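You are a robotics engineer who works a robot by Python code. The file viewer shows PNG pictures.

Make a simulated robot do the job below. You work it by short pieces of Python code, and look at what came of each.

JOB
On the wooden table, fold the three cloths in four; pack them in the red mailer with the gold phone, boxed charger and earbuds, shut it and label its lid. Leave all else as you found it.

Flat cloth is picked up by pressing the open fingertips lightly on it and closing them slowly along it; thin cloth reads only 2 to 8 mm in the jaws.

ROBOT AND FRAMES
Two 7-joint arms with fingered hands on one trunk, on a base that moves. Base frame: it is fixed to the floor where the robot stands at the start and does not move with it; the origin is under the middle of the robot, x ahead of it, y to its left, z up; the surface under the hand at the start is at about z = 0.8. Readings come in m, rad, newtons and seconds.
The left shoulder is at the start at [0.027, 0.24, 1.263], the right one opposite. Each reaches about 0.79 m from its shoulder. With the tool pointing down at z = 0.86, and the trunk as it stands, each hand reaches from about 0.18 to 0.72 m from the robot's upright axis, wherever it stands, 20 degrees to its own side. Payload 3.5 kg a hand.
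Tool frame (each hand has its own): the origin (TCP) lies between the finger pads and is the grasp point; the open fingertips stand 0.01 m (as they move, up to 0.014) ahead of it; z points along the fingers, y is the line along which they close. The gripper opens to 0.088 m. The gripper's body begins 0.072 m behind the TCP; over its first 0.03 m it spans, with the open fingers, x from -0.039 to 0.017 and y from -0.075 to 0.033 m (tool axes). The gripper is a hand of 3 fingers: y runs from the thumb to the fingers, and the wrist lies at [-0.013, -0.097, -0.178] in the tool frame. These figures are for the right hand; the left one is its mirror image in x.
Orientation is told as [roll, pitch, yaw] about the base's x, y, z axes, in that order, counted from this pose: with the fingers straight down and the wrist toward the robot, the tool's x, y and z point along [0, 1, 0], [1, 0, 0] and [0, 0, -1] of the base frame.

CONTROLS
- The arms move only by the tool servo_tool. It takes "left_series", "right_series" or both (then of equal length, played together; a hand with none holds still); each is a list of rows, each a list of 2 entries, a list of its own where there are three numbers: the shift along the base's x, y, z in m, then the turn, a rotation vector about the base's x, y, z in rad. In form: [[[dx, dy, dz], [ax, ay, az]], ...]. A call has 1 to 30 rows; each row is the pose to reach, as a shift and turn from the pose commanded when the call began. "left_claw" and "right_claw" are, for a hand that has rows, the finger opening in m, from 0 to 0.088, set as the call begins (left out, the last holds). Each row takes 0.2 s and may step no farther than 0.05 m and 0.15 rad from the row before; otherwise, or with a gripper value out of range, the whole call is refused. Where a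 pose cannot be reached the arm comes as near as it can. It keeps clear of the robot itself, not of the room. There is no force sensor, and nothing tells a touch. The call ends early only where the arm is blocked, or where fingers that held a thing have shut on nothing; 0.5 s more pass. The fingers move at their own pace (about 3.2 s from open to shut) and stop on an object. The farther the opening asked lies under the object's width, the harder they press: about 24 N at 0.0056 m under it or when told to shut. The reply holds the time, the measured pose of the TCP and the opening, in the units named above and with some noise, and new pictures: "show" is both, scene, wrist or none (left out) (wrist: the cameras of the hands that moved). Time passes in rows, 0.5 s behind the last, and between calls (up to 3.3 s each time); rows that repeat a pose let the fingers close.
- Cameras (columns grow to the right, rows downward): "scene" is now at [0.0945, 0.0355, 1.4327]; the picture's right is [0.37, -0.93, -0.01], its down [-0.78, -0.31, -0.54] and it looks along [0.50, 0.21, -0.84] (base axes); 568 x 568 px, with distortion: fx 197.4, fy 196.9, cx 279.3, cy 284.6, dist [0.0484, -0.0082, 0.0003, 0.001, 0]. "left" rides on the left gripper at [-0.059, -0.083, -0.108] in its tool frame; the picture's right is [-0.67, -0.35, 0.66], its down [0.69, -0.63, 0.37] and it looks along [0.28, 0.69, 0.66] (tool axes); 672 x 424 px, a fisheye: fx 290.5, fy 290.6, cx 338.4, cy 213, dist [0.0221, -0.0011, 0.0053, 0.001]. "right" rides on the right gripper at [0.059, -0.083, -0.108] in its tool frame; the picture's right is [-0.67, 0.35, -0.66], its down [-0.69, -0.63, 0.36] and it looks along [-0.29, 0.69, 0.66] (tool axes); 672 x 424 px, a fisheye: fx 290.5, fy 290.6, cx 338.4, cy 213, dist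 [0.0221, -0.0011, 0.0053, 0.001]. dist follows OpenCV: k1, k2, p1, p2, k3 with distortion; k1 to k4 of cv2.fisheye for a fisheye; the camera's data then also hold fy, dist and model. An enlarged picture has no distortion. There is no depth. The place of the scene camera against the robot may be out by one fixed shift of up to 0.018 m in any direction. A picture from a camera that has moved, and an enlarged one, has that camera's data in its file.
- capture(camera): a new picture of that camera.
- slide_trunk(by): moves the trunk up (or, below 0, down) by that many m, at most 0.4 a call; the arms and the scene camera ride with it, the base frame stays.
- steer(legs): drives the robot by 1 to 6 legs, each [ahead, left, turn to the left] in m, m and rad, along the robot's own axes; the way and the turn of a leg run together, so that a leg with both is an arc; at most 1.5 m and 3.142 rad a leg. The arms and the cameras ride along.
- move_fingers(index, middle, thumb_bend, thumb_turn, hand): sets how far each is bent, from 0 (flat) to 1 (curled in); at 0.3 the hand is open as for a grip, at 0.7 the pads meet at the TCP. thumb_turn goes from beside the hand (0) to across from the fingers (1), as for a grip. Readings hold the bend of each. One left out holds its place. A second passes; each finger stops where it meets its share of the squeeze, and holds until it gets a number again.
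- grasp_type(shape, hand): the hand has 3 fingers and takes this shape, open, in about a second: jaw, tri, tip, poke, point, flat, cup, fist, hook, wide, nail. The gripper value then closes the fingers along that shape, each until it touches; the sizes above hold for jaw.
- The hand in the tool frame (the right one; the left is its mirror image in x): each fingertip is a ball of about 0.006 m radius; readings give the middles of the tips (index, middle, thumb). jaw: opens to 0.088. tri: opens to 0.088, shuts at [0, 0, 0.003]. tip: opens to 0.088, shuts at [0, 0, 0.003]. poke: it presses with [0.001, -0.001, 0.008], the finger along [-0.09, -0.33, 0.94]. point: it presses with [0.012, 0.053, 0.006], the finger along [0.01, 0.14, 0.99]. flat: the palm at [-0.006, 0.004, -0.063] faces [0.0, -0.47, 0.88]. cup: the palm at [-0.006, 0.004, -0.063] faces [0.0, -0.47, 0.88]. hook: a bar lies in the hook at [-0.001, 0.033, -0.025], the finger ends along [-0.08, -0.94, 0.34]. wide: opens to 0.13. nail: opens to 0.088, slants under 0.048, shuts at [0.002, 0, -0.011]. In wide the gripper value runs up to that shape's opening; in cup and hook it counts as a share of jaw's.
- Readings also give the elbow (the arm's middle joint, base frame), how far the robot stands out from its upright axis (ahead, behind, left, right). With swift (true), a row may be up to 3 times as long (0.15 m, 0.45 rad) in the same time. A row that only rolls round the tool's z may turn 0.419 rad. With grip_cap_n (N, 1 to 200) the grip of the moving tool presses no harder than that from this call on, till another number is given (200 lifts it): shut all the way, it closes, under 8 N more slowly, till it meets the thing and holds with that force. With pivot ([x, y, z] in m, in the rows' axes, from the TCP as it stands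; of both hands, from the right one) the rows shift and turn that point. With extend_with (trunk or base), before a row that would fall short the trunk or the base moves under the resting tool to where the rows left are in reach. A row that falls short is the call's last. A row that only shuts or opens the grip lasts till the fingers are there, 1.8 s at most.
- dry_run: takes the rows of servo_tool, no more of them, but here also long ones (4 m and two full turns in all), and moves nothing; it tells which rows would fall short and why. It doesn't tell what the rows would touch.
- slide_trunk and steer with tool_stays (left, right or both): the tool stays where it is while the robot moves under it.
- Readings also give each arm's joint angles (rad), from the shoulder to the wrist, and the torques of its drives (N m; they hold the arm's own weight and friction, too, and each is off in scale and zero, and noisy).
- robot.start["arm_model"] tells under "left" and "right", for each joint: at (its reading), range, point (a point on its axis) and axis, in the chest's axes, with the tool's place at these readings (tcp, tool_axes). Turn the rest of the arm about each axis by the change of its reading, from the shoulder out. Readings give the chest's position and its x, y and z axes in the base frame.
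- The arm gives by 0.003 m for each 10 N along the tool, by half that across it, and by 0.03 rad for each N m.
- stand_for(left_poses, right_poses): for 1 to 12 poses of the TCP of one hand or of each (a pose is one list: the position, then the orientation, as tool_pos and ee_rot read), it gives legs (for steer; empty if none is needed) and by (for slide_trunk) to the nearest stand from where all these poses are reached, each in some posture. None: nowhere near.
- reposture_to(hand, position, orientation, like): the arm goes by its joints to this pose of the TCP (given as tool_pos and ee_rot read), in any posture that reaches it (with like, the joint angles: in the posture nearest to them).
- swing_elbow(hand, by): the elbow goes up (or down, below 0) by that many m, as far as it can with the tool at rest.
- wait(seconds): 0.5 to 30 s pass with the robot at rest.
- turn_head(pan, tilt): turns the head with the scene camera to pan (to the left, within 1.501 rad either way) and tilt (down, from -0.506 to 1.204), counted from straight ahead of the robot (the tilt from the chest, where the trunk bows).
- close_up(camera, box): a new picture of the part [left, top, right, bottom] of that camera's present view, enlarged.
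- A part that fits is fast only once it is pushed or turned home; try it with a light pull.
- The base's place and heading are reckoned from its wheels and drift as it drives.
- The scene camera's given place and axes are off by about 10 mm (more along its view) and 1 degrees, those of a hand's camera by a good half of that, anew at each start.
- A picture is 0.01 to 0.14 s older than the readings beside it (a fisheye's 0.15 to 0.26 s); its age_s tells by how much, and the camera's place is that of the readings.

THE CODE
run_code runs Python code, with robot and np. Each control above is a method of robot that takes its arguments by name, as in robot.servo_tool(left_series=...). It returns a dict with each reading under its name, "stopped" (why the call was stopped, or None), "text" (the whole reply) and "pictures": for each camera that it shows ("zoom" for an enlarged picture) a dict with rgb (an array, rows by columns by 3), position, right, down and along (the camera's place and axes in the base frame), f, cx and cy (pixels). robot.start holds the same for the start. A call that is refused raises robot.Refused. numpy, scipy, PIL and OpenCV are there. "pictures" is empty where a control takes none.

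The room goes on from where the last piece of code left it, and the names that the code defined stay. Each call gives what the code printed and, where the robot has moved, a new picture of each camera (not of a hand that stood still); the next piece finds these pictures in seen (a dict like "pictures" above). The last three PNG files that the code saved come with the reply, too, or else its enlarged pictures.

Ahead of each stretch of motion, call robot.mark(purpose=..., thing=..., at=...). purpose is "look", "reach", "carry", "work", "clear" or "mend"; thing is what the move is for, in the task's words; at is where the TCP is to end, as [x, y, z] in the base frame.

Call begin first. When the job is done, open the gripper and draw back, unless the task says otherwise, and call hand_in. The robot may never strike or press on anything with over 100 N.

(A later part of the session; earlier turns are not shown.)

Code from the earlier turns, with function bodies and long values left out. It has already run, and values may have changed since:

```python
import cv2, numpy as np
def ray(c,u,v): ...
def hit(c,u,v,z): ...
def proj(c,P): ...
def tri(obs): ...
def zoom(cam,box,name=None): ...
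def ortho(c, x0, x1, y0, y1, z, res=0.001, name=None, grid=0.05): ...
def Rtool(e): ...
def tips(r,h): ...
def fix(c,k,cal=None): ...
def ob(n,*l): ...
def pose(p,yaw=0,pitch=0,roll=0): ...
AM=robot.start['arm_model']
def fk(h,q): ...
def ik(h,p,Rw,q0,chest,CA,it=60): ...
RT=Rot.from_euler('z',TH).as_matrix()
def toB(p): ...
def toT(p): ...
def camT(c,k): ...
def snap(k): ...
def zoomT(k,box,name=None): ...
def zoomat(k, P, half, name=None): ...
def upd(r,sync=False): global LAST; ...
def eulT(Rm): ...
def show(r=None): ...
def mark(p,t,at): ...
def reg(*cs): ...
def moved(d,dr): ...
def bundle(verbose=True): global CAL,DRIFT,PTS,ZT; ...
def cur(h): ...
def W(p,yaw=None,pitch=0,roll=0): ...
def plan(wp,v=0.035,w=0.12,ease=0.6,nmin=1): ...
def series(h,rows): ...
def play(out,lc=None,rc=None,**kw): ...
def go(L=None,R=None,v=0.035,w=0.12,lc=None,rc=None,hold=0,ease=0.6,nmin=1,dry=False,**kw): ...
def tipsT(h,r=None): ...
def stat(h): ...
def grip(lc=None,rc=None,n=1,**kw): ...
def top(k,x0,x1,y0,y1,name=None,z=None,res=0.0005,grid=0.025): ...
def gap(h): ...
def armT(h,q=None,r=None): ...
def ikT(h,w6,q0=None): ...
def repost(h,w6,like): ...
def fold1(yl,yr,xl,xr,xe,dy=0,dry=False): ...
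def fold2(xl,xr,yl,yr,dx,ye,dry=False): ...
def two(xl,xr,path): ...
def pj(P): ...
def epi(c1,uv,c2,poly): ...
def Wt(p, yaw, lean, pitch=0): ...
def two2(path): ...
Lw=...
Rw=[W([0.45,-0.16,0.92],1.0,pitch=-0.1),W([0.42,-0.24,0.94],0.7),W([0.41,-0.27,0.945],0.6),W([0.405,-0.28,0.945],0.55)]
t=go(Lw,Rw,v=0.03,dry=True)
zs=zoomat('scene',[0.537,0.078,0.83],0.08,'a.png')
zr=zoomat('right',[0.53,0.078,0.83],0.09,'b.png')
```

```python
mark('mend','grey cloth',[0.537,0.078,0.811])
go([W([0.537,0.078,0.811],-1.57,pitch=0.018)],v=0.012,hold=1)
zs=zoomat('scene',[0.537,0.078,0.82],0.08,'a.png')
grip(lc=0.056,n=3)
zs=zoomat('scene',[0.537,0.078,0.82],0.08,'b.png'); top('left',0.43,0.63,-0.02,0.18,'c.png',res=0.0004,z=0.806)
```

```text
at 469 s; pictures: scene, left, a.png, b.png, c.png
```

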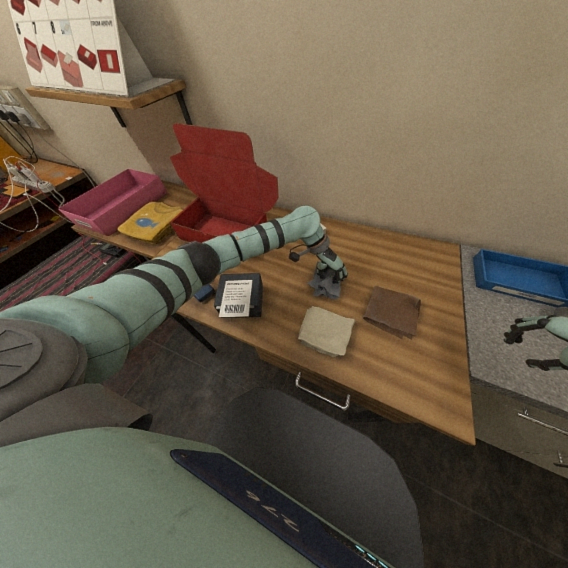

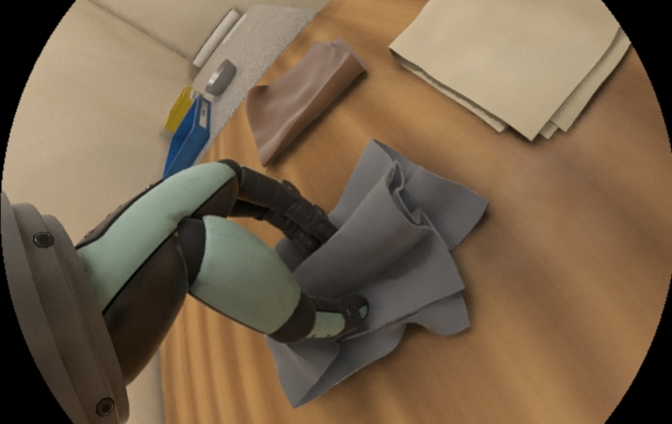

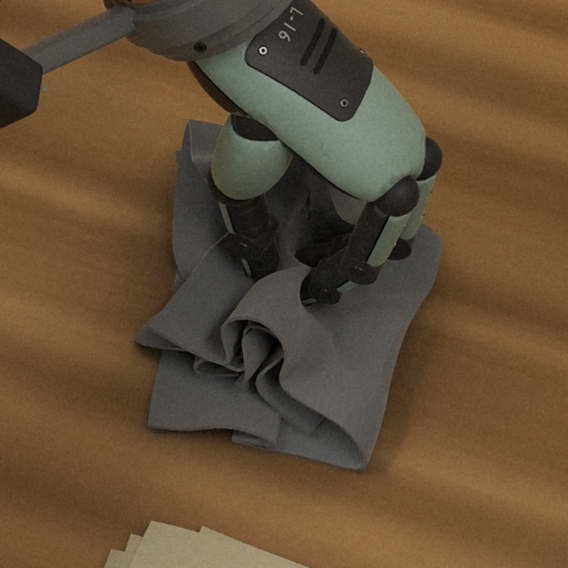

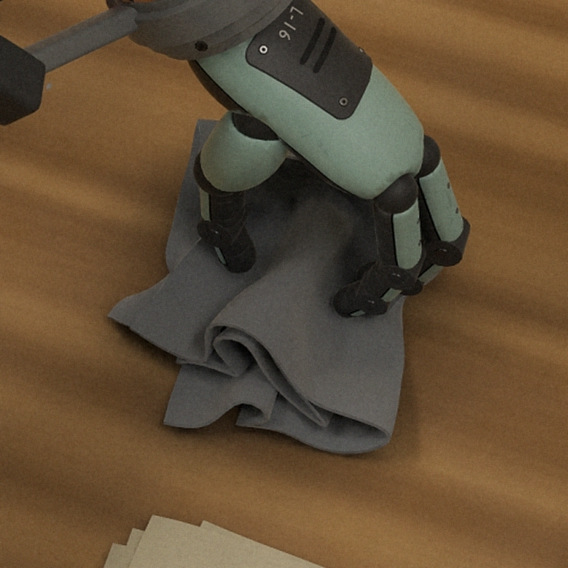

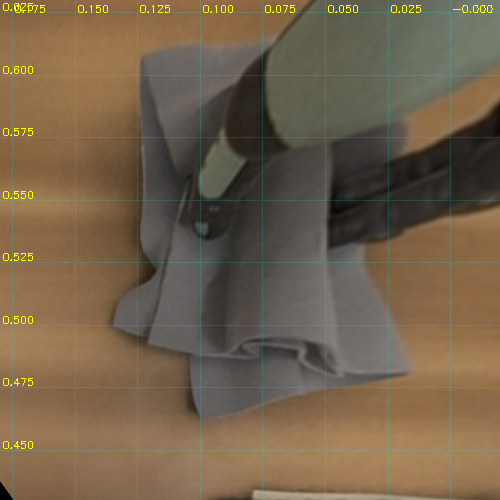

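```python
stat('left'); print(tipsT('left'))
zs=zoomat('scene',[0.537,0.078,0.82],0.08,'b.png'); top('left',0.43,0.63,-0.02,0.18,'c.png',res=0.0004,z=0.806)
zr=zoomat('right',[0.53,0.078,0.82],0.09,'a.png')
print(LAST['text'][:1500])
```

```text
z cmd 0.8110 meas 0.8129 w 0.0388 tips [[-0.0043, 0.0219, 0.0021], [0.0091, 0.028, 0.003], [-0.001, -0.0202, 0.002]] tau [10.61, 3.94, 2.23, 2.07, 0.12, -0.08, -0.1] eul [ 0.     0.019 -1.571]
[[0.5334 0.0564 0.8104]
 [0.5468 0.0503 0.8094]
 [0.5367 0.0985 0.8113]]
time: 468.9
left_tool_pos: [0.6035, -0.1865, 0.8129]
left_ee_rot: [0.0, 0.019, -1.473]
left_width: 0.0388
left_shape: jaw
left_bend: [0.56, 0.5, 0.55, 1.0]
left_fingertips: [[-0.0043, 0.0219, 0.0021], [0.0091, 0.028, 0.003], [-0.001, -0.0202, 0.002]]
left_joint angles: [1.023, 0.508, -0.841, 1.114, 1.908, -1.372, -0.66]
left_joint torques: [10.61, 3.94, 2.23, 2.07, 0.12, -0.08, -0.1]
left_elbow: [0.35, 0.037, 1.026]
right_tool_pos: [0.5064, -0.5571, 0.9451]
right_ee_rot: [0.003, 0.002, 0.651]
right_width: 0.0272
right_shape: jaw
right_bend: [0.58, 0.59, 0.58, 1.0]
right_fingertips: [[0.0053, 0.0186, 0.0035], [-0.0094, 0.0196, 0.0027], [-0.0007, -0.0194, 0.0028]]
right_joint angles: [0.288, 1.379, -0.227, 2.236, 1.555, -1.187, 0.588]
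right_joint torques: [4.53, 8.69, 5.42, 0.69, -0.03, 0.27, -0.07]
right_elbow: [0.23, -0.826, 1.111]
left joints allow a turn about the tool's z of: [0.698, -3.142]
trunk travel left (down, up): [-0.248, 0.206]
robot x, y, heading: [0.0665, -0.3103, 0.097]
stands out: [0.61, 0.23, 0.4, 0.6]
chest position: [0.0759, -0.3089, 1.1723]
chest axes: [[0.9891, 0.0921, -0.1153], [-0.0926, 0.9957, 0.0009], [0.1149, 0.0098, 0.9933]]
head pan, tilt: [0.401, 0.85]
at 469 s; pictures: b.png, c.png, a.png
```

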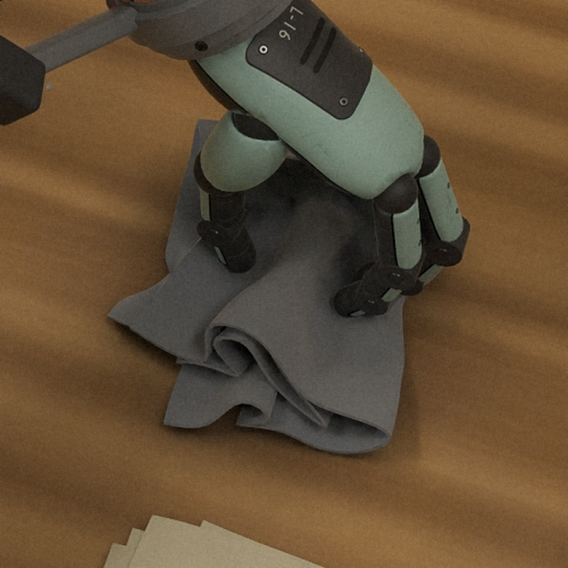

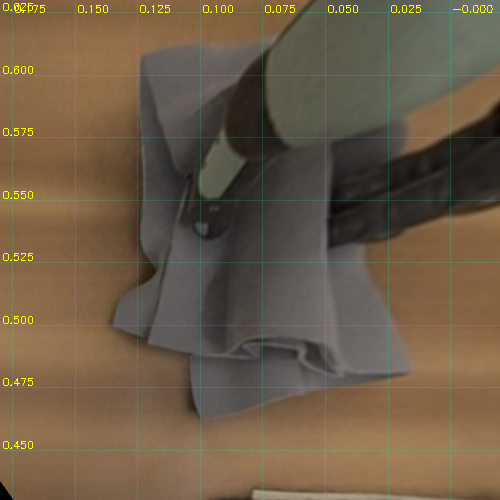

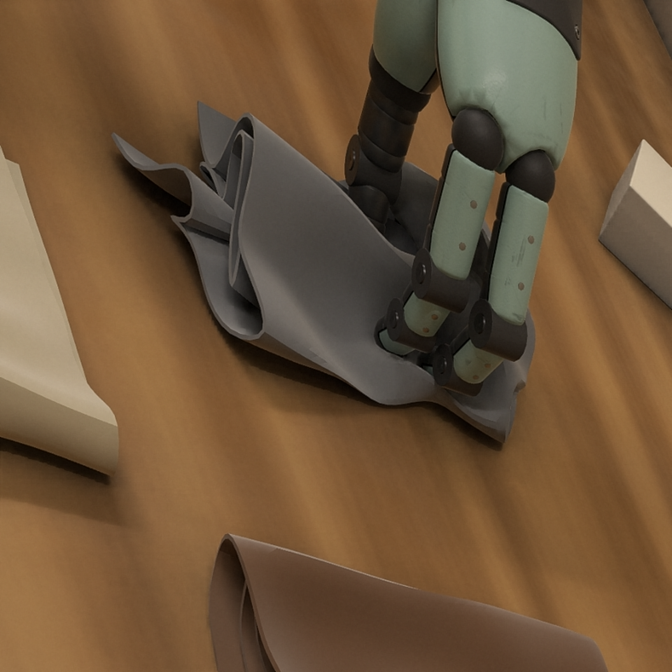

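```python
go([W([0.537,0.078,0.8135],-1.57,pitch=0.018)],v=0.001,lc=0.085,hold=4); stat('left')
zs=zoomat('scene',[0.537,0.078,0.82],0.08,'b.png'); top('left',0.43,0.63,-0.02,0.18,'c.png',res=0.0004,z=0.806)
zr=zoomat('right',[0.53,0.078,0.82],0.09,'a.png')
```

```text
z cmd 0.8135 meas 0.8137 w 0.0802 tips [[-0.0041, 0.0377, 0.0053], [0.009, 0.0442, 0.0033], [-0.0001, -0.0445, 0.0029]] tau [12.57, 4.56, 3.32, 2.81, 0.26, 0.06, -0.07] eul [-0.002  0.016 -1.571]
at 472 s; pictures: scene, left, b.png, c.png, a.png
```

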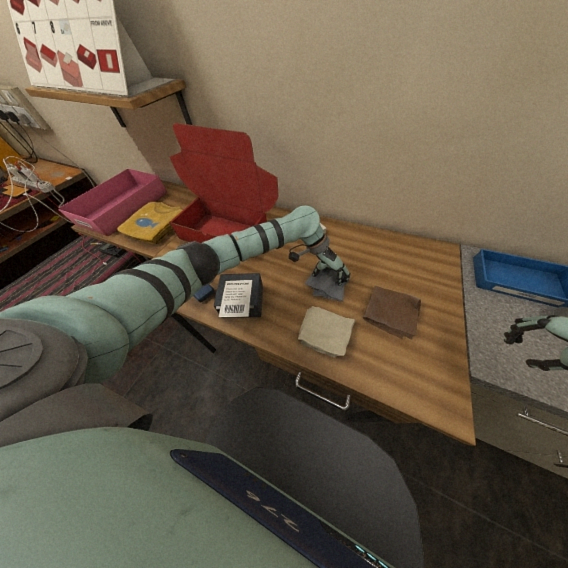

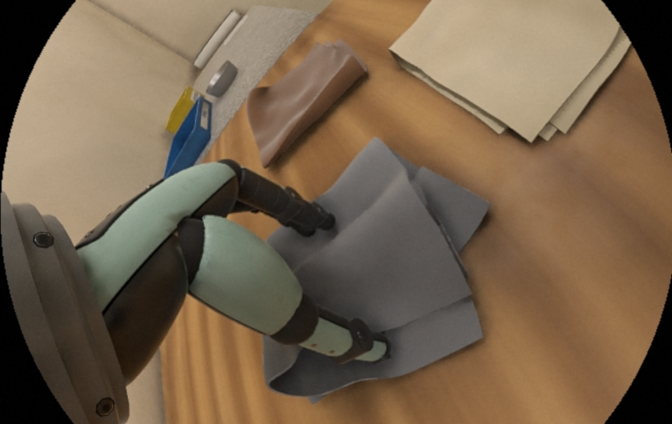

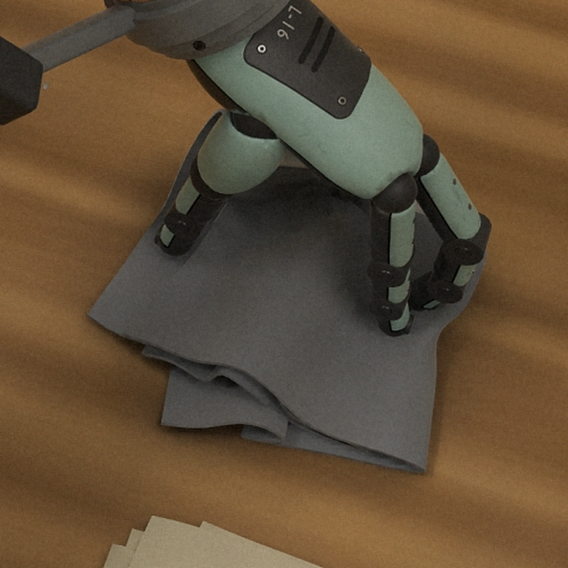

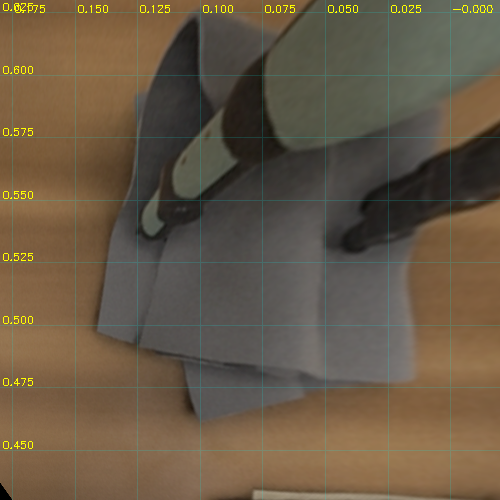

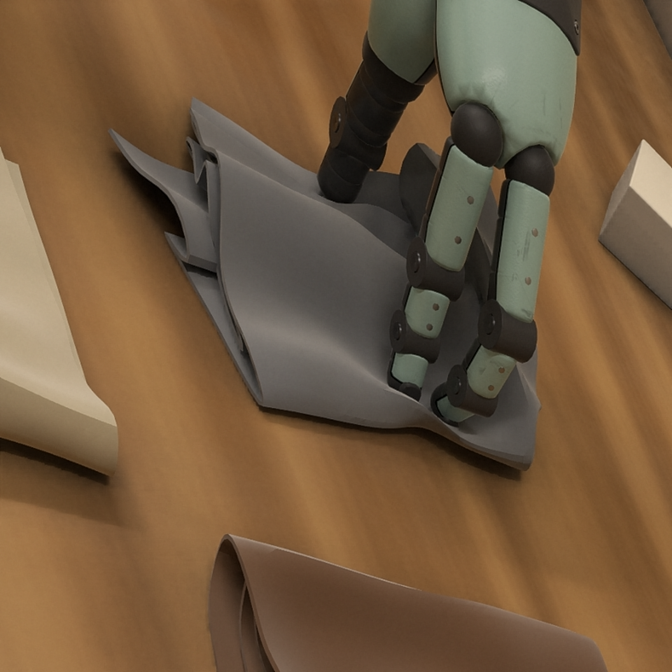

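```python
mark('mend','grey cloth',[0.476,0.068,0.85])
go([W([0.537,0.078,0.835],-1.57,pitch=0.018),W([0.52,0.075,0.858],-1.57,pitch=0.018)],v=0.015)
go([W([0.485,0.068,0.858],-1.65,pitch=0.018)],v=0.015,lc=0.04,hold=3)
zs=zoomat('scene',[0.53,0.078,0.81],0.085,'b.png'); top('left',0.43,0.63,-0.02,0.18,'c.png',res=0.0003,z=0.806)
zr=zoomat('right',[0.53,0.078,0.82],0.09,'a.png')
```

```text
at 474 s; pictures: scene, left, b.png, c.png, a.png
```

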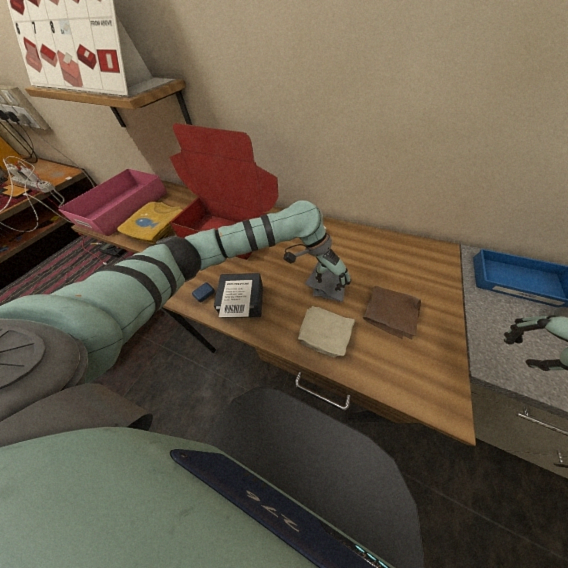

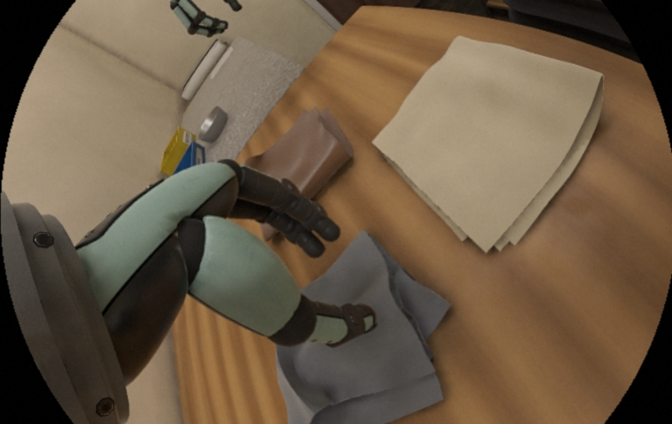

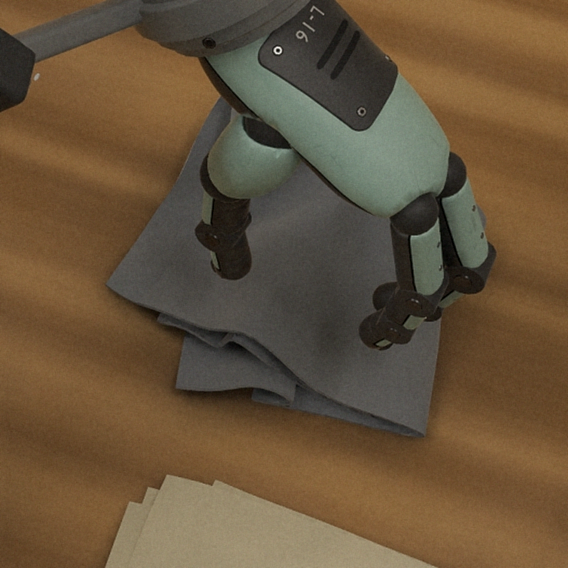

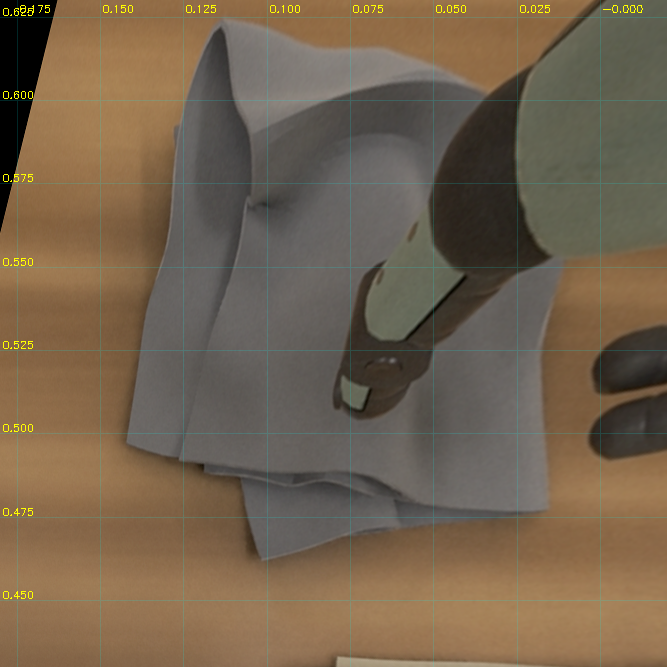

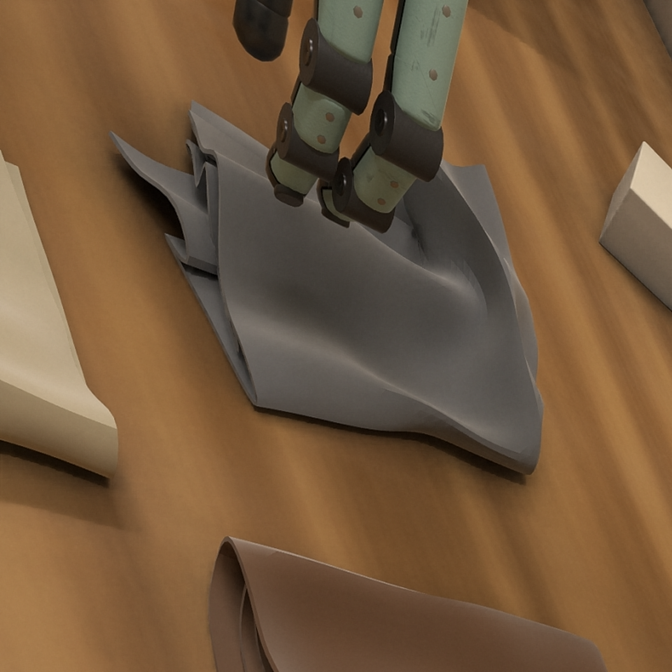

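```python
mark('mend','grey cloth',[0.478,0.078,0.811])
go([W([0.479,0.063,0.83],-1.38,pitch=-0.03),W([0.479,0.063,0.8108],-1.38,pitch=-0.03)],v=[0.014,0.008],lc=0.05,hold=1); stat('left')
go([W([0.479,0.079,0.8108],-1.45,pitch=-0.03)],v=0.0028,ease=0,lc=0.088,hold=2); stat('left')
zs=zoomat('scene',[0.53,0.078,0.81],0.085,'b.png'); top('left',0.43,0.63,-0.02,0.18,'c.png',res=0.0003,z=0.806)
```

```text
z cmd 0.8108 meas 0.8120 w 0.05 tips [[-0.0051, 0.0314, 0.0039], [0.0095, 0.0299, 0.0031], [0.0001, -0.0321, 0.0026]] tau [10.27, 3.95, 3.35, 1.98, 0.05, -0.04, -0.12] eul [-0.003 -0.031 -1.381]
z cmd 0.8108 meas 0.8112 w 0.08 tips [[-0.0045, 0.0502, 0.0025], [0.009, 0.0485, 0.0031], [-0.0001, -0.0504, 0.0007]] tau [11.4, 4.35, 4.16, 2.78, 0.2, 0.08, -0.06] eul [-0.005 -0.033 -1.447]
at 478 s; pictures: scene, left, b.png, c.png
```

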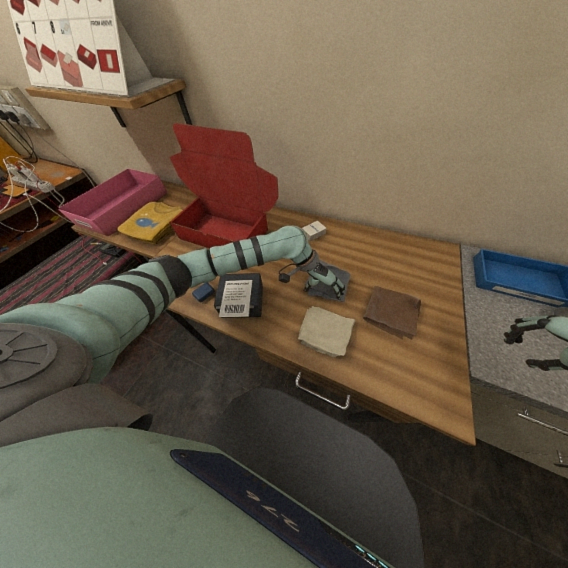

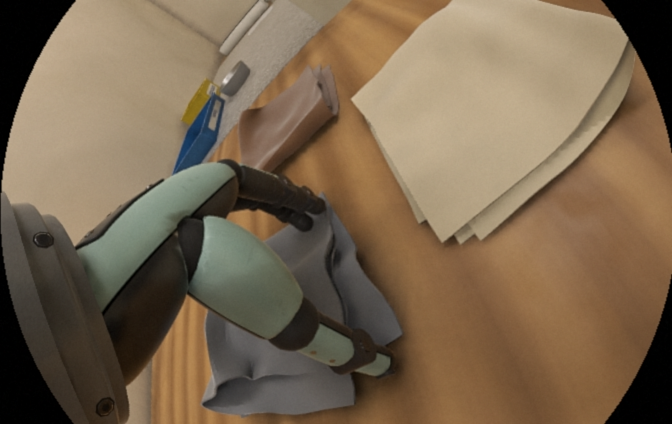

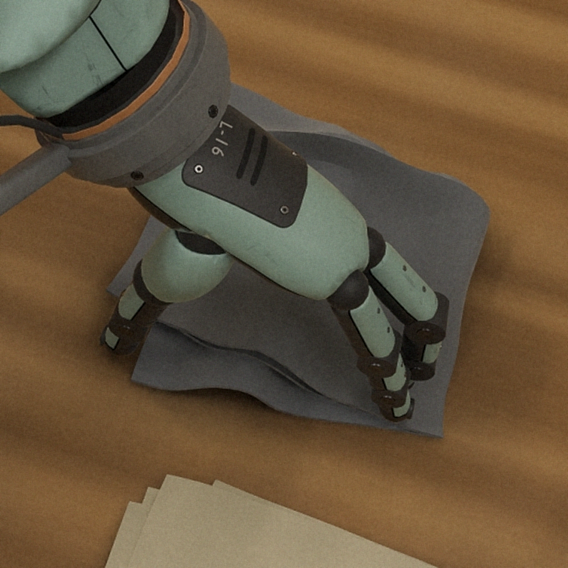

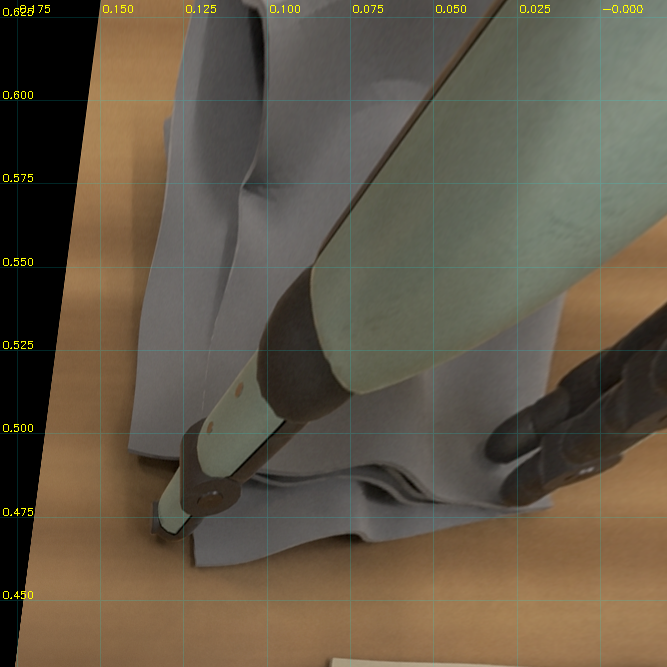

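```python
show()
zs=zoomT('scene',[240,330,420,450],'a.png')
zr=zoomT('right',[0,40,120,200],'b.png')
top('scene',0.2,0.65,-0.3,0.3,'c.png')
```

```text
t 477.6 stopped None chest [0.0011 0.0081 1.1723]
left T [0.4792 0.0785 0.8112] cmd [0.479  0.079  0.8108] eul [-0.005 -0.033 -1.447] w 0.08 elbow [0.268 0.379 1.004] 
   q [0.85, 0.656, -0.848, 1.517, 1.738, -1.211, -0.4] tau [11.4, 4.35, 4.16, 2.78, 0.2, 0.08, -0.06]
right T [ 0.4051 -0.281   0.945 ] cmd [ 0.405 -0.28   0.945] eul [0.003 0.002 0.553] w 0.0272 elbow [ 0.103 -0.522  1.111] 
   q [0.288, 1.379, -0.225, 2.238, 1.555, -1.187, 0.588] tau [4.56, 9.18, 5.75, 0.62, -0.07, 0.21, -0.09]
at 481 s; pictures: a.png, b.png, c.png
```

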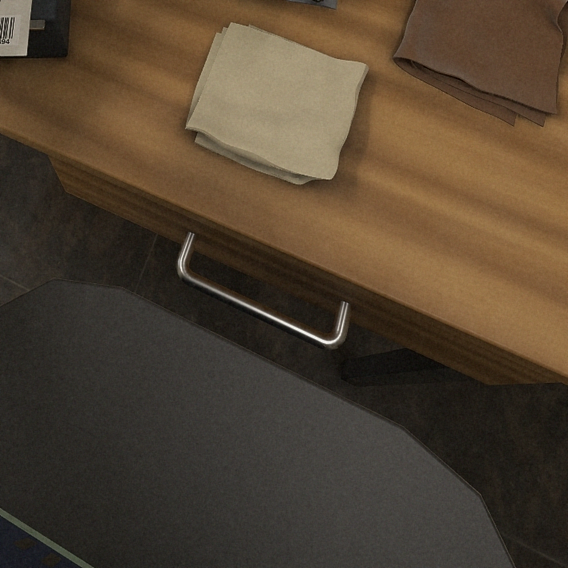

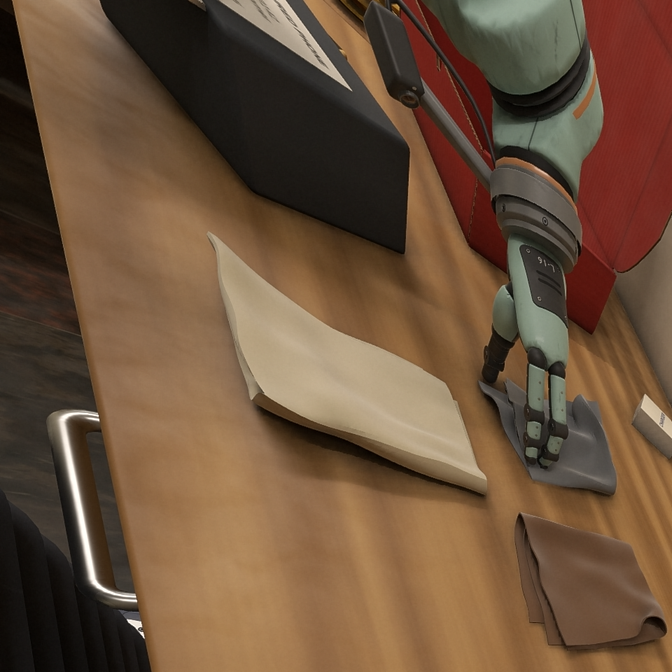

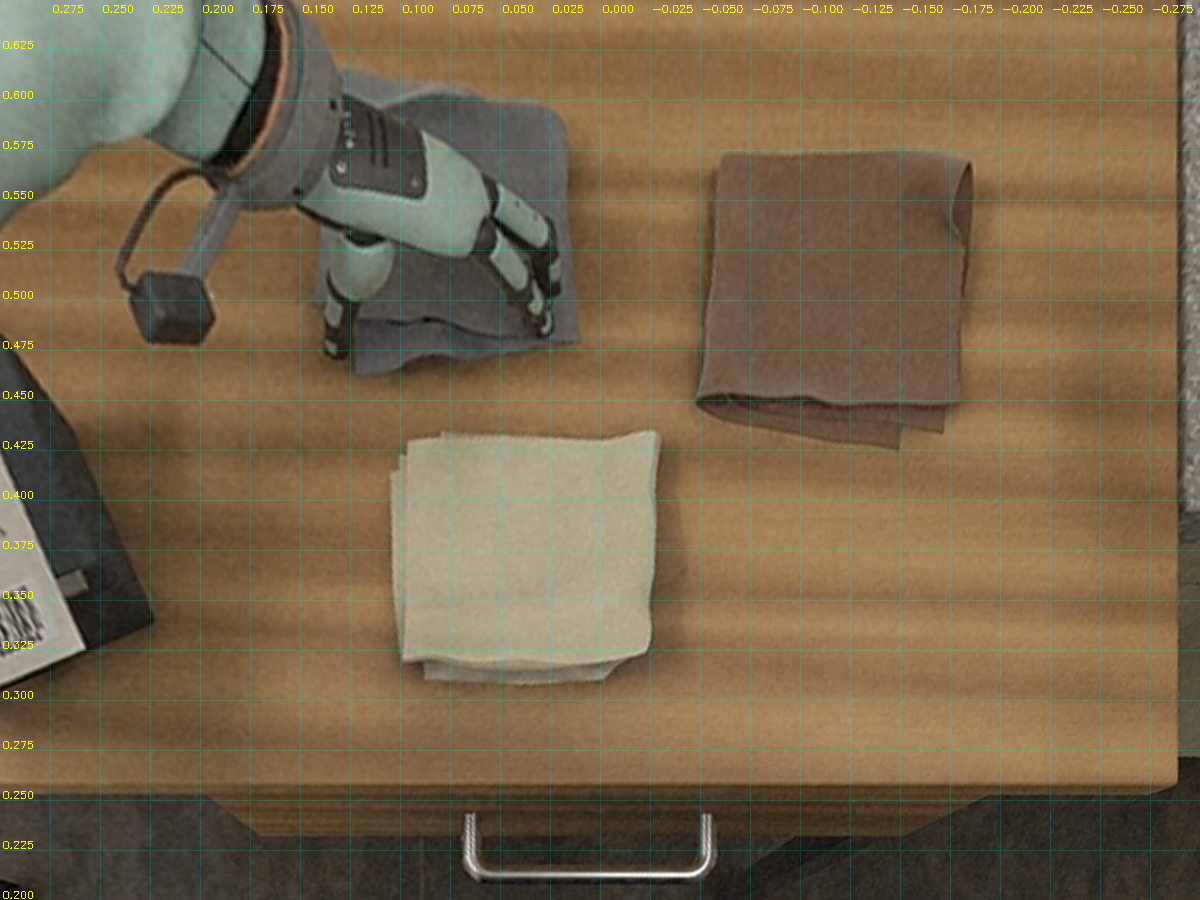

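```python
print('handle L',tri([(zs,184,272),(zr,56,422)])); print('handle R',tri([(zs,335,341),(zr,88,590)]))
print(zs['position'])
def poseB(w6):
    w6=np.array(w6,float); return [float(x) for x in toB(w6[:3])]+[float(x) for x in eulT(RT@Rtool(w6[3:]))]
for yl_,yr_ in ((0.13,-0.17),):
    r=robot.stand_for(left_poses=[poseB(W([0.25,yl_,0.8],0,pitch=-1.35)),poseB(W([0.2,yl_,0.795],0,pitch=-1.35)),poseB(W([0.372,0.03,0.81],-1.57)),poseB(W([0.31,yl_,0.81],0))],right_poses=[poseB(W([0.25,yr_,0.8],0,pitch=-1.35)),poseB(W([0.2,yr_,0.795],0,pitch=-1.35)),poseB(W([0.5,-0.115,0.81],0))])
    print(r['text'])
```

```text
handle L (array([0.2269, 0.0622, 0.7008]), [0.0029850638951656417, 0.0029850638951656526])
handle R (array([ 0.228 , -0.0695,  0.7111]), [0.0016681672115732727, 0.001668167211573242])
[0.1394 0.0444 1.3305]
legs: [[-0.15, 0.0, 0.0]]
by: -0.1
at 483 s; pictures: scene
```

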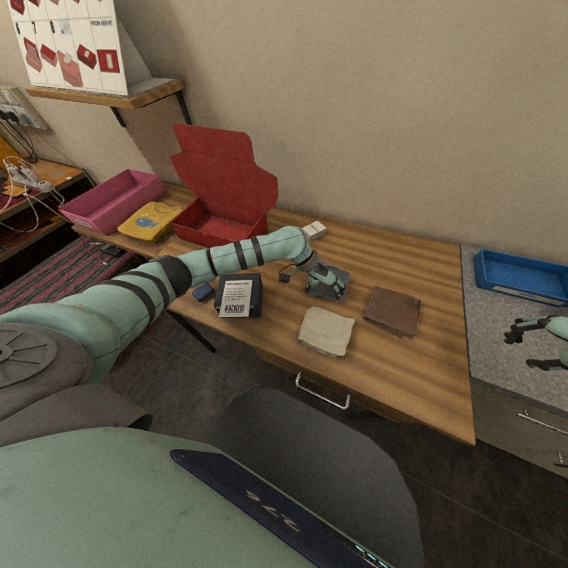

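```python
L1=[W([0.478,0.078,0.835],-1.47,pitch=0),W([0.43,0.05,0.862],-1.55,pitch=0.018),W([0.374,0.023,0.84],-1.57,pitch=0.018),W([0.372,0.022,0.812],-1.57,pitch=0.018)]
R1=[W([0.43,-0.24,0.93],0.4),W([0.48,-0.16,0.89],0.15,pitch=0.014),W([0.513,-0.116,0.84],0.0,pitch=0.014),W([0.514,-0.115,0.812],0.0,pitch=0.014)]
L2=[W([0.355,0.05,0.812],-0.9,pitch=0.018),W([0.301,0.10,0.812],0.0,pitch=0.018)]
R2=[W([0.42,-0.15,0.812],0.02,pitch=0.014),W([0.303,-0.17,0.812],0.05,pitch=0.014)]
t=go(L1+L2,R1+R2,v=0.03,dry=True)
if 'every row' in t:
    mark('reach','beige cloth',[0.372,0.022,0.812])
    go(L1[:1],R1[:1],v=0.025,ease=0.3)
    go(L1[1:],R1[1:],v=[0.03,0.025,0.01],lc=0.04,rc=0.03,hold=1); stat('left');stat('right')
    mark('carry','beige cloth',[0.301,0.10,0.812])
    go(L2,R2,v=0.016,w=0.1)
    top('scene',0.18,0.65,-0.3,0.25,'a.png'); show()
```

```text
31 rows: every row is in reach
left fingertips at the last pose, as now bent (base frame): [[0.416, -0.188, 0.809], [0.415, -0.173, 0.808], [0.316, -0.193, 0.812]]
right fingertips at the last pose, as now bent (base frame): [[0.412, -0.449, 0.809], [0.414, -0.464, 0.809], [0.374, -0.46, 0.809]]
z cmd 0.8120 meas 0.8132 w 0.0398 tips [[-0.0048, 0.0248, 0.0037], [0.0096, 0.026, 0.0025], [-0.0001, -0.0275, 0.002]] tau [7.97, 3.92, 2.74, 2.21, 0.09, -0.23, -0.15] eul [-0.002  0.009 -1.569]
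z cmd 0.8120 meas 0.8136 w 0.0292 tips [[0.0053, 0.0199, 0.0027], [-0.0097, 0.0201, 0.0031], [0.0, -0.0219, 0.0033]] tau [6.72, 3.33, 3.24, 1.85, 0.13, 0.04, -0.07] eul [-0.     0.012  0.   ]
t 493.4 stopped None chest [-0.0008  0.0083  1.1724]
left T [0.3012 0.1003 0.8133] cmd [0.301 0.1   0.812] eul [-0.003  0.014  0.   ] w 0.0402 elbow [0.075 0.345 0.884] 
   q [0.15, 0.403, -0.85, 2.368, 0.489, -2.108, 1.635] tau [1.63, 1.84, 0.27, 3.4, 0.16, -0.23, -0.13]
right T [ 0.3032 -0.1708  0.8131] cmd [ 0.303 -0.17   0.812] eul [-0.002  0.014  0.045] w 0.0304 elbow [ 0.098 -0.451  0.969] 
   q [0.243, 0.904, -0.864, 2.478, 0.627, -1.798, 1.726] tau [2.01, 5.26, 2.0, 2.42, 0.27, 0.07, -0.04]
at 494 s; pictures: scene, right, left, a.png
```

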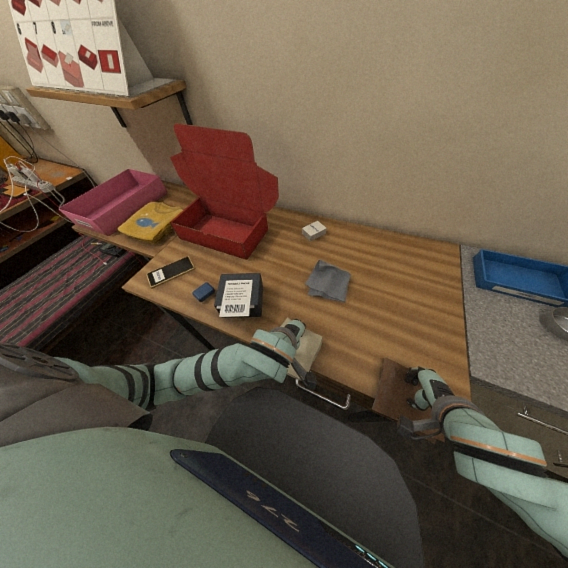

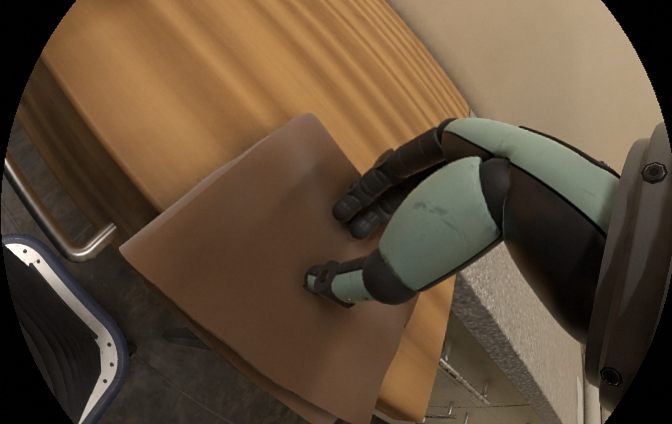

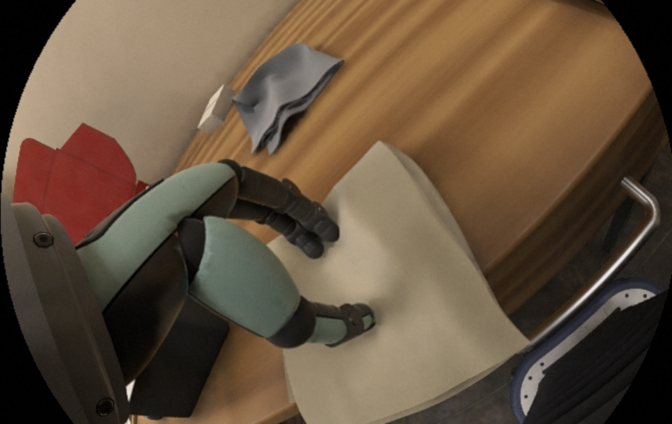

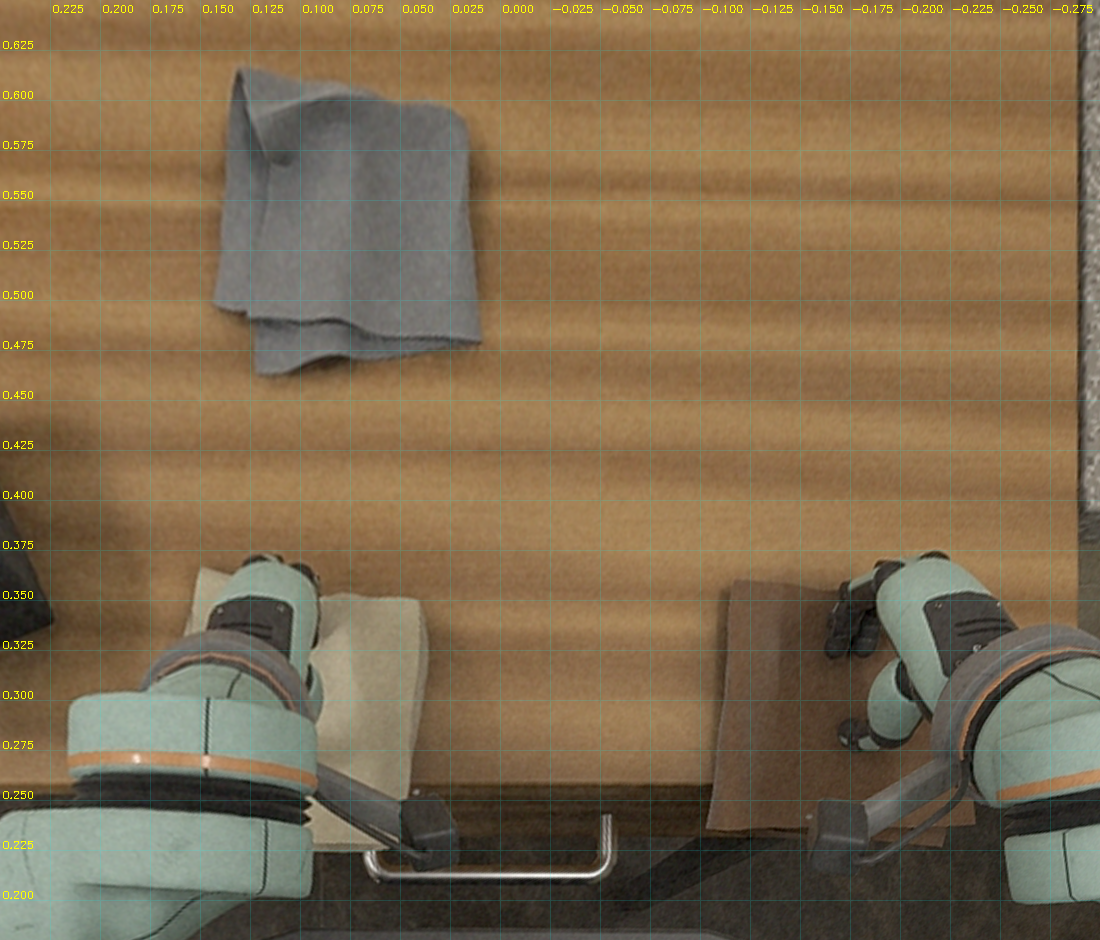

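```python
DX=0.24
for h,y in (('left',0.10),('right',-0.17)):
    q=np.array(LAST[h+'_joint angles'])
    for w_ in [W([0.30,y,0.88],0),W([0.12+DX,y,0.86],0,pitch=-0.45),W([0.16+DX,y,0.82],0,pitch=-0.9),W([0.2+DX,y,0.795],0,pitch=-1.35),W([0.25+DX,y,0.798],0,pitch=-1.35),W([0.27+DX,y,0.9],0,pitch=-1.0),W([0.27+DX,y,1.0],0,pitch=-0.3)]:
        q,e=ikT(h,w_,q); A=armT(h,q)
        print(h,np.round(w_,2),np.round(q,2),round(e,4),'elb',np.round(A[3]-[DX,0,0],3),'wr',np.round(A[5]-[DX,0,0],3))
print(AM['right']['range'])
```

```text
left [0.3  0.1  0.88 0.   0.   0.  ] [ 0.13  0.19 -0.72  2.48  0.63 -2.45  1.57] 0.0086 elb [-0.173  0.283  0.87 ] wr [-0.033  0.11   1.053]
left [ 0.36  0.1   0.86  0.   -0.45  0.  ] [ 0.32  0.57 -1.06  2.36  0.01 -1.87  1.78] 0.0001 elb [-0.116  0.383  0.912] wr [-0.045  0.113  0.978]
left [ 0.4   0.1   0.82  0.   -0.9   0.  ] [ 0.37  0.59 -1.28  1.96 -0.67 -1.64  2.18] 0.0002 elb [-0.106  0.385  0.916] wr [-0.04   0.113  0.855]
left [ 0.44  0.1   0.8   0.   -1.35  0.  ] [ 0.41  0.4  -1.27  1.36 -1.14 -1.76  2.72] 0.0002 elb [-0.096  0.331  0.897] wr [0.005 0.113 0.74 ]
left [ 0.49  0.1   0.8   0.   -1.35  0.  ] [ 0.5   0.37 -1.24  1.23 -1.12 -1.69  2.75] 0.0001 elb [-0.067  0.316  0.905] wr [0.055 0.113 0.742]
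left [ 0.51  0.1   0.9   0.   -1.    0.  ] [ 0.58  0.59 -1.09  1.9  -0.56 -1.47  2.04] 0.0 elb [-0.042  0.377  0.943] wr [0.068 0.113 0.915]
left [ 0.51  0.1   1.    0.   -0.3   0.  ] [ 0.8   0.42 -0.53  2.11  0.83 -2.15  1.57] 0.0001 elb [0.025 0.322 0.971] wr [0.125 0.113 1.141]
right [ 0.3  -0.17  0.88  0.    0.    0.  ] [ 0.14  0.66 -0.57  2.48  0.89 -2.24  1.69] 0.0596 elb [-0.165 -0.403  0.921] wr [-0.009 -0.186  1.025]
right [ 0.36 -0.17  0.86  0.   -0.45  0.  ] [ 0.16  0.84 -0.86  2.46 -0.   -1.57  1.69] 0.0001 elb [-0.166 -0.442  0.952] wr [-0.045 -0.183  0.978]
right [ 0.4  -0.17  0.82  0.   -0.9   0.  ] [ 0.13  0.76 -1.01  2.04 -0.88 -1.29  2.13] 0.0001 elb [-0.176 -0.423  0.934] wr [-0.039 -0.183  0.855]
right [ 0.44 -0.17  0.8   0.   -1.35  0.  ] [ 0.22  0.53 -1.    1.45 -1.44 -1.51  2.77] 0.0001 elb [-0.151 -0.363  0.9  ] wr [ 0.005 -0.183  0.74 ]
right [ 0.49 -0.17  0.8   0.   -1.35  0.  ] [ 0.33  0.5  -0.98  1.32 -1.42 -1.45  2.8 ] 0.0001 elb [-0.116 -0.349  0.902] wr [ 0.055 -0.183  0.743]
right [ 0.51 -0.17  0.9   0.   -1.    0.  ] [ 0.34  0.71 -0.8   1.98 -0.72 -1.12  1.92] 0.0002 elb [-0.111 -0.406  0.936] wr [ 0.068 -0.183  0.914]
right [ 0.51 -0.17  1.    0.   -0.3   0.  ] [ 0.73  0.72 -0.46  2.19  0.95 -1.94  1.5 ] 0.0001 elb [-0.005 -0.396  0.999] wr [ 0.125 -0.183  1.141]
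[[-1.15192, 2.96706], [-0.40143, 2.56563], [-2.56563, 2.56563], [0.03491, 2.51327], [-2.86234, 2.86234], [-2.86234, 2.86234], [-3.00197, 3.00197]]
at 494 s; pictures: none, as the robot has not moved
```

```python
mark('reach','beige cloth',[0.205,0.10,0.792])
go([W([0.302,0.1,0.825],0),W([0.325,0.1,0.85],0,pitch=-0.05)],[W([0.304,-0.17,0.825],0.04),W([0.335,-0.17,0.85],0,pitch=-0.05)],v=0.02)
r=upd(robot.steer(legs=[[-0.24,0,0]]),True); print(r['stopped'],r['robot x, y, heading'])
upd(robot.turn_head(pan=0.0,tilt=0.95),True); show()
top('scene',0.18,0.65,-0.3,0.25,'a.png')
```

```text
None [-0.1769, -0.3299, 0.099]
t 498.3 stopped None chest [-0.2464  0.0097  1.1721]
left T [0.0788 0.1029 0.8499] cmd [0.0788 0.1029 0.8499] eul [ 0.002 -0.049  0.002] w 0.0404 elbow [-0.156  0.329  0.881] 
   q [0.202, 0.342, -0.78, 2.409, 0.539, -2.213, 1.606] tau [3.75, -0.24, 0.81, 4.7, -0.22, -0.1, -0.08]
right T [ 0.089  -0.1687  0.8503] cmd [ 0.089  -0.1687  0.8503] eul [-0.002 -0.045 -0.   ] w 0.0308 elbow [-0.205 -0.354  0.893] 
   q [0.031, 0.466, -0.461, 2.487, 0.616, -1.969, 1.29] tau [2.38, 2.26, 1.69, 3.87, -0.21, 0.14, -0.08]
at 498 s; pictures: scene, right, left, a.png
```

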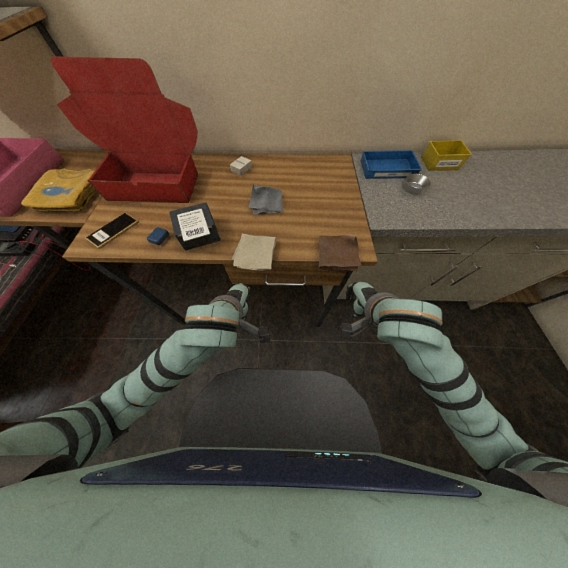

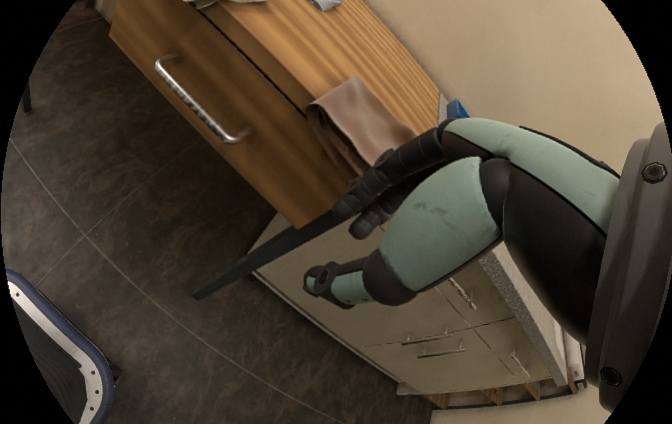

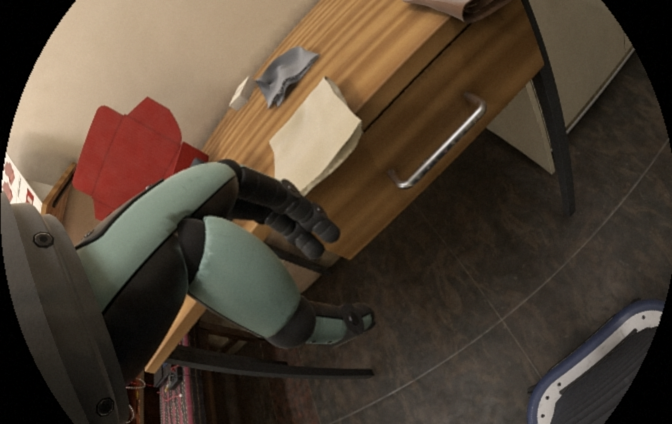

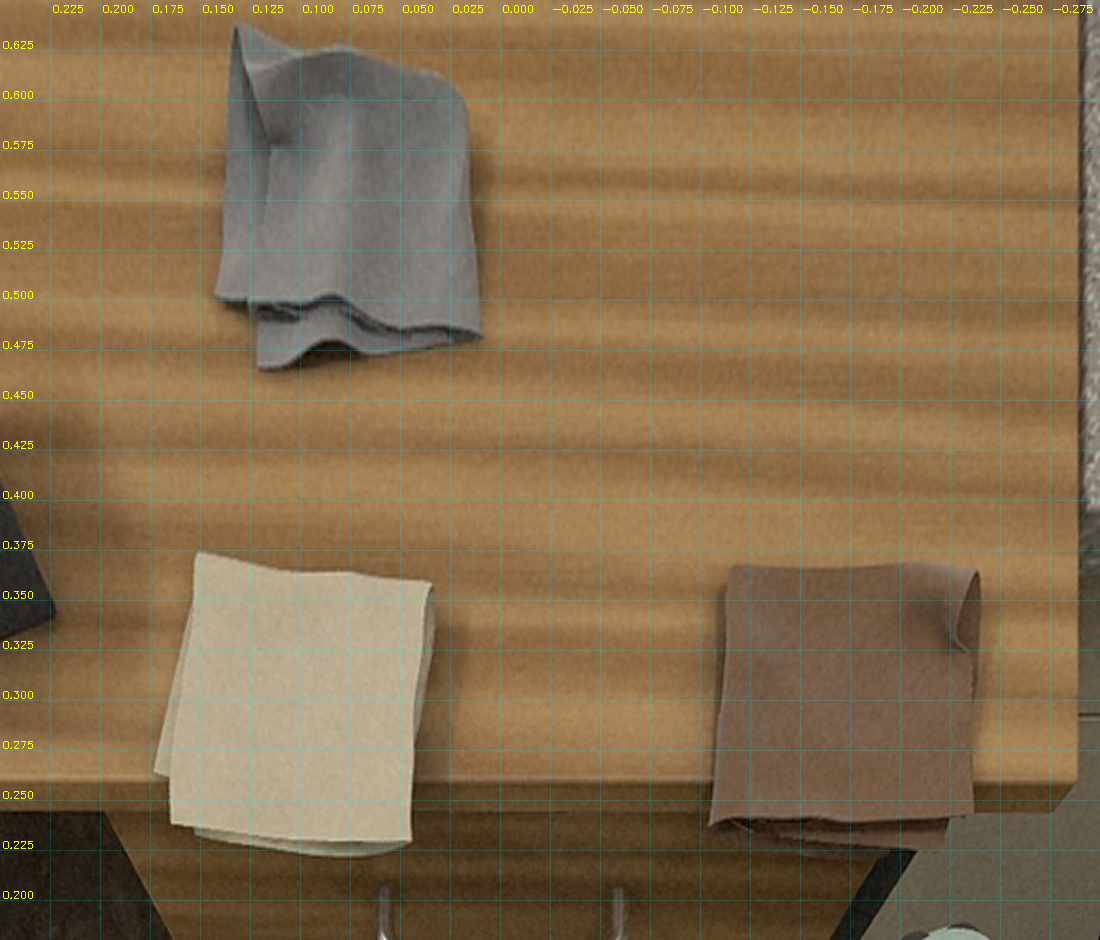

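```python
Lw=[W([0.13,0.098,0.84],-0.03,pitch=-0.6),W([0.19,0.092,0.797],-0.08,pitch=-1.35)]
Rw=[W([0.135,-0.168,0.84],0,pitch=-0.6),W([0.19,-0.168,0.799],0.0,pitch=-1.35)]
t=go(Lw,Rw,v=0.03,w=0.13,dry=True)
if 'every row' in t:
    go(Lw,Rw,v=0.03,w=0.13,lc=0.06,rc=0.06,hold=1); show()
    zl=zoomat('left',[0.24,0.1,0.8],0.06,'a.png'); zr=zoomat('right',[0.24,-0.17,0.8],0.06,'b.png')
```

```text
12 rows: every row is in reach
left fingertips at the last pose, as now bent (base frame): [[0.265, -0.212, 0.822], [0.265, -0.197, 0.822], [0.252, -0.207, 0.77]]
right fingertips at the last pose, as now bent (base frame): [[0.289, -0.46, 0.819], [0.291, -0.475, 0.818], [0.279, -0.466, 0.777]]
t 501.3 stopped None chest [-0.2462  0.0097  1.1715]
left T [0.1897 0.0923 0.7971] cmd [0.19  0.092 0.797] eul [ 0.014 -1.347 -0.091] w 0.058 elbow [-0.098  0.343  0.899] 
   q [0.422, 0.436, -1.307, 1.407, -1.175, -1.714, 2.709] tau [5.82, 1.68, 1.85, 4.08, -0.26, -0.39, -0.11]
right T [ 0.1898 -0.168   0.7993] cmd [ 0.19  -0.168  0.799] eul [-0.002 -1.351 -0.   ] w 0.0588 elbow [-0.196 -0.341  0.887] 
   q [0.075, 0.449, -0.787, 1.489, -1.714, -1.311, 2.751] tau [3.11, 1.36, 1.8, 3.61, -0.25, -0.34, -0.01]
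at 501 s; pictures: scene, right, left, a.png, b.png
```

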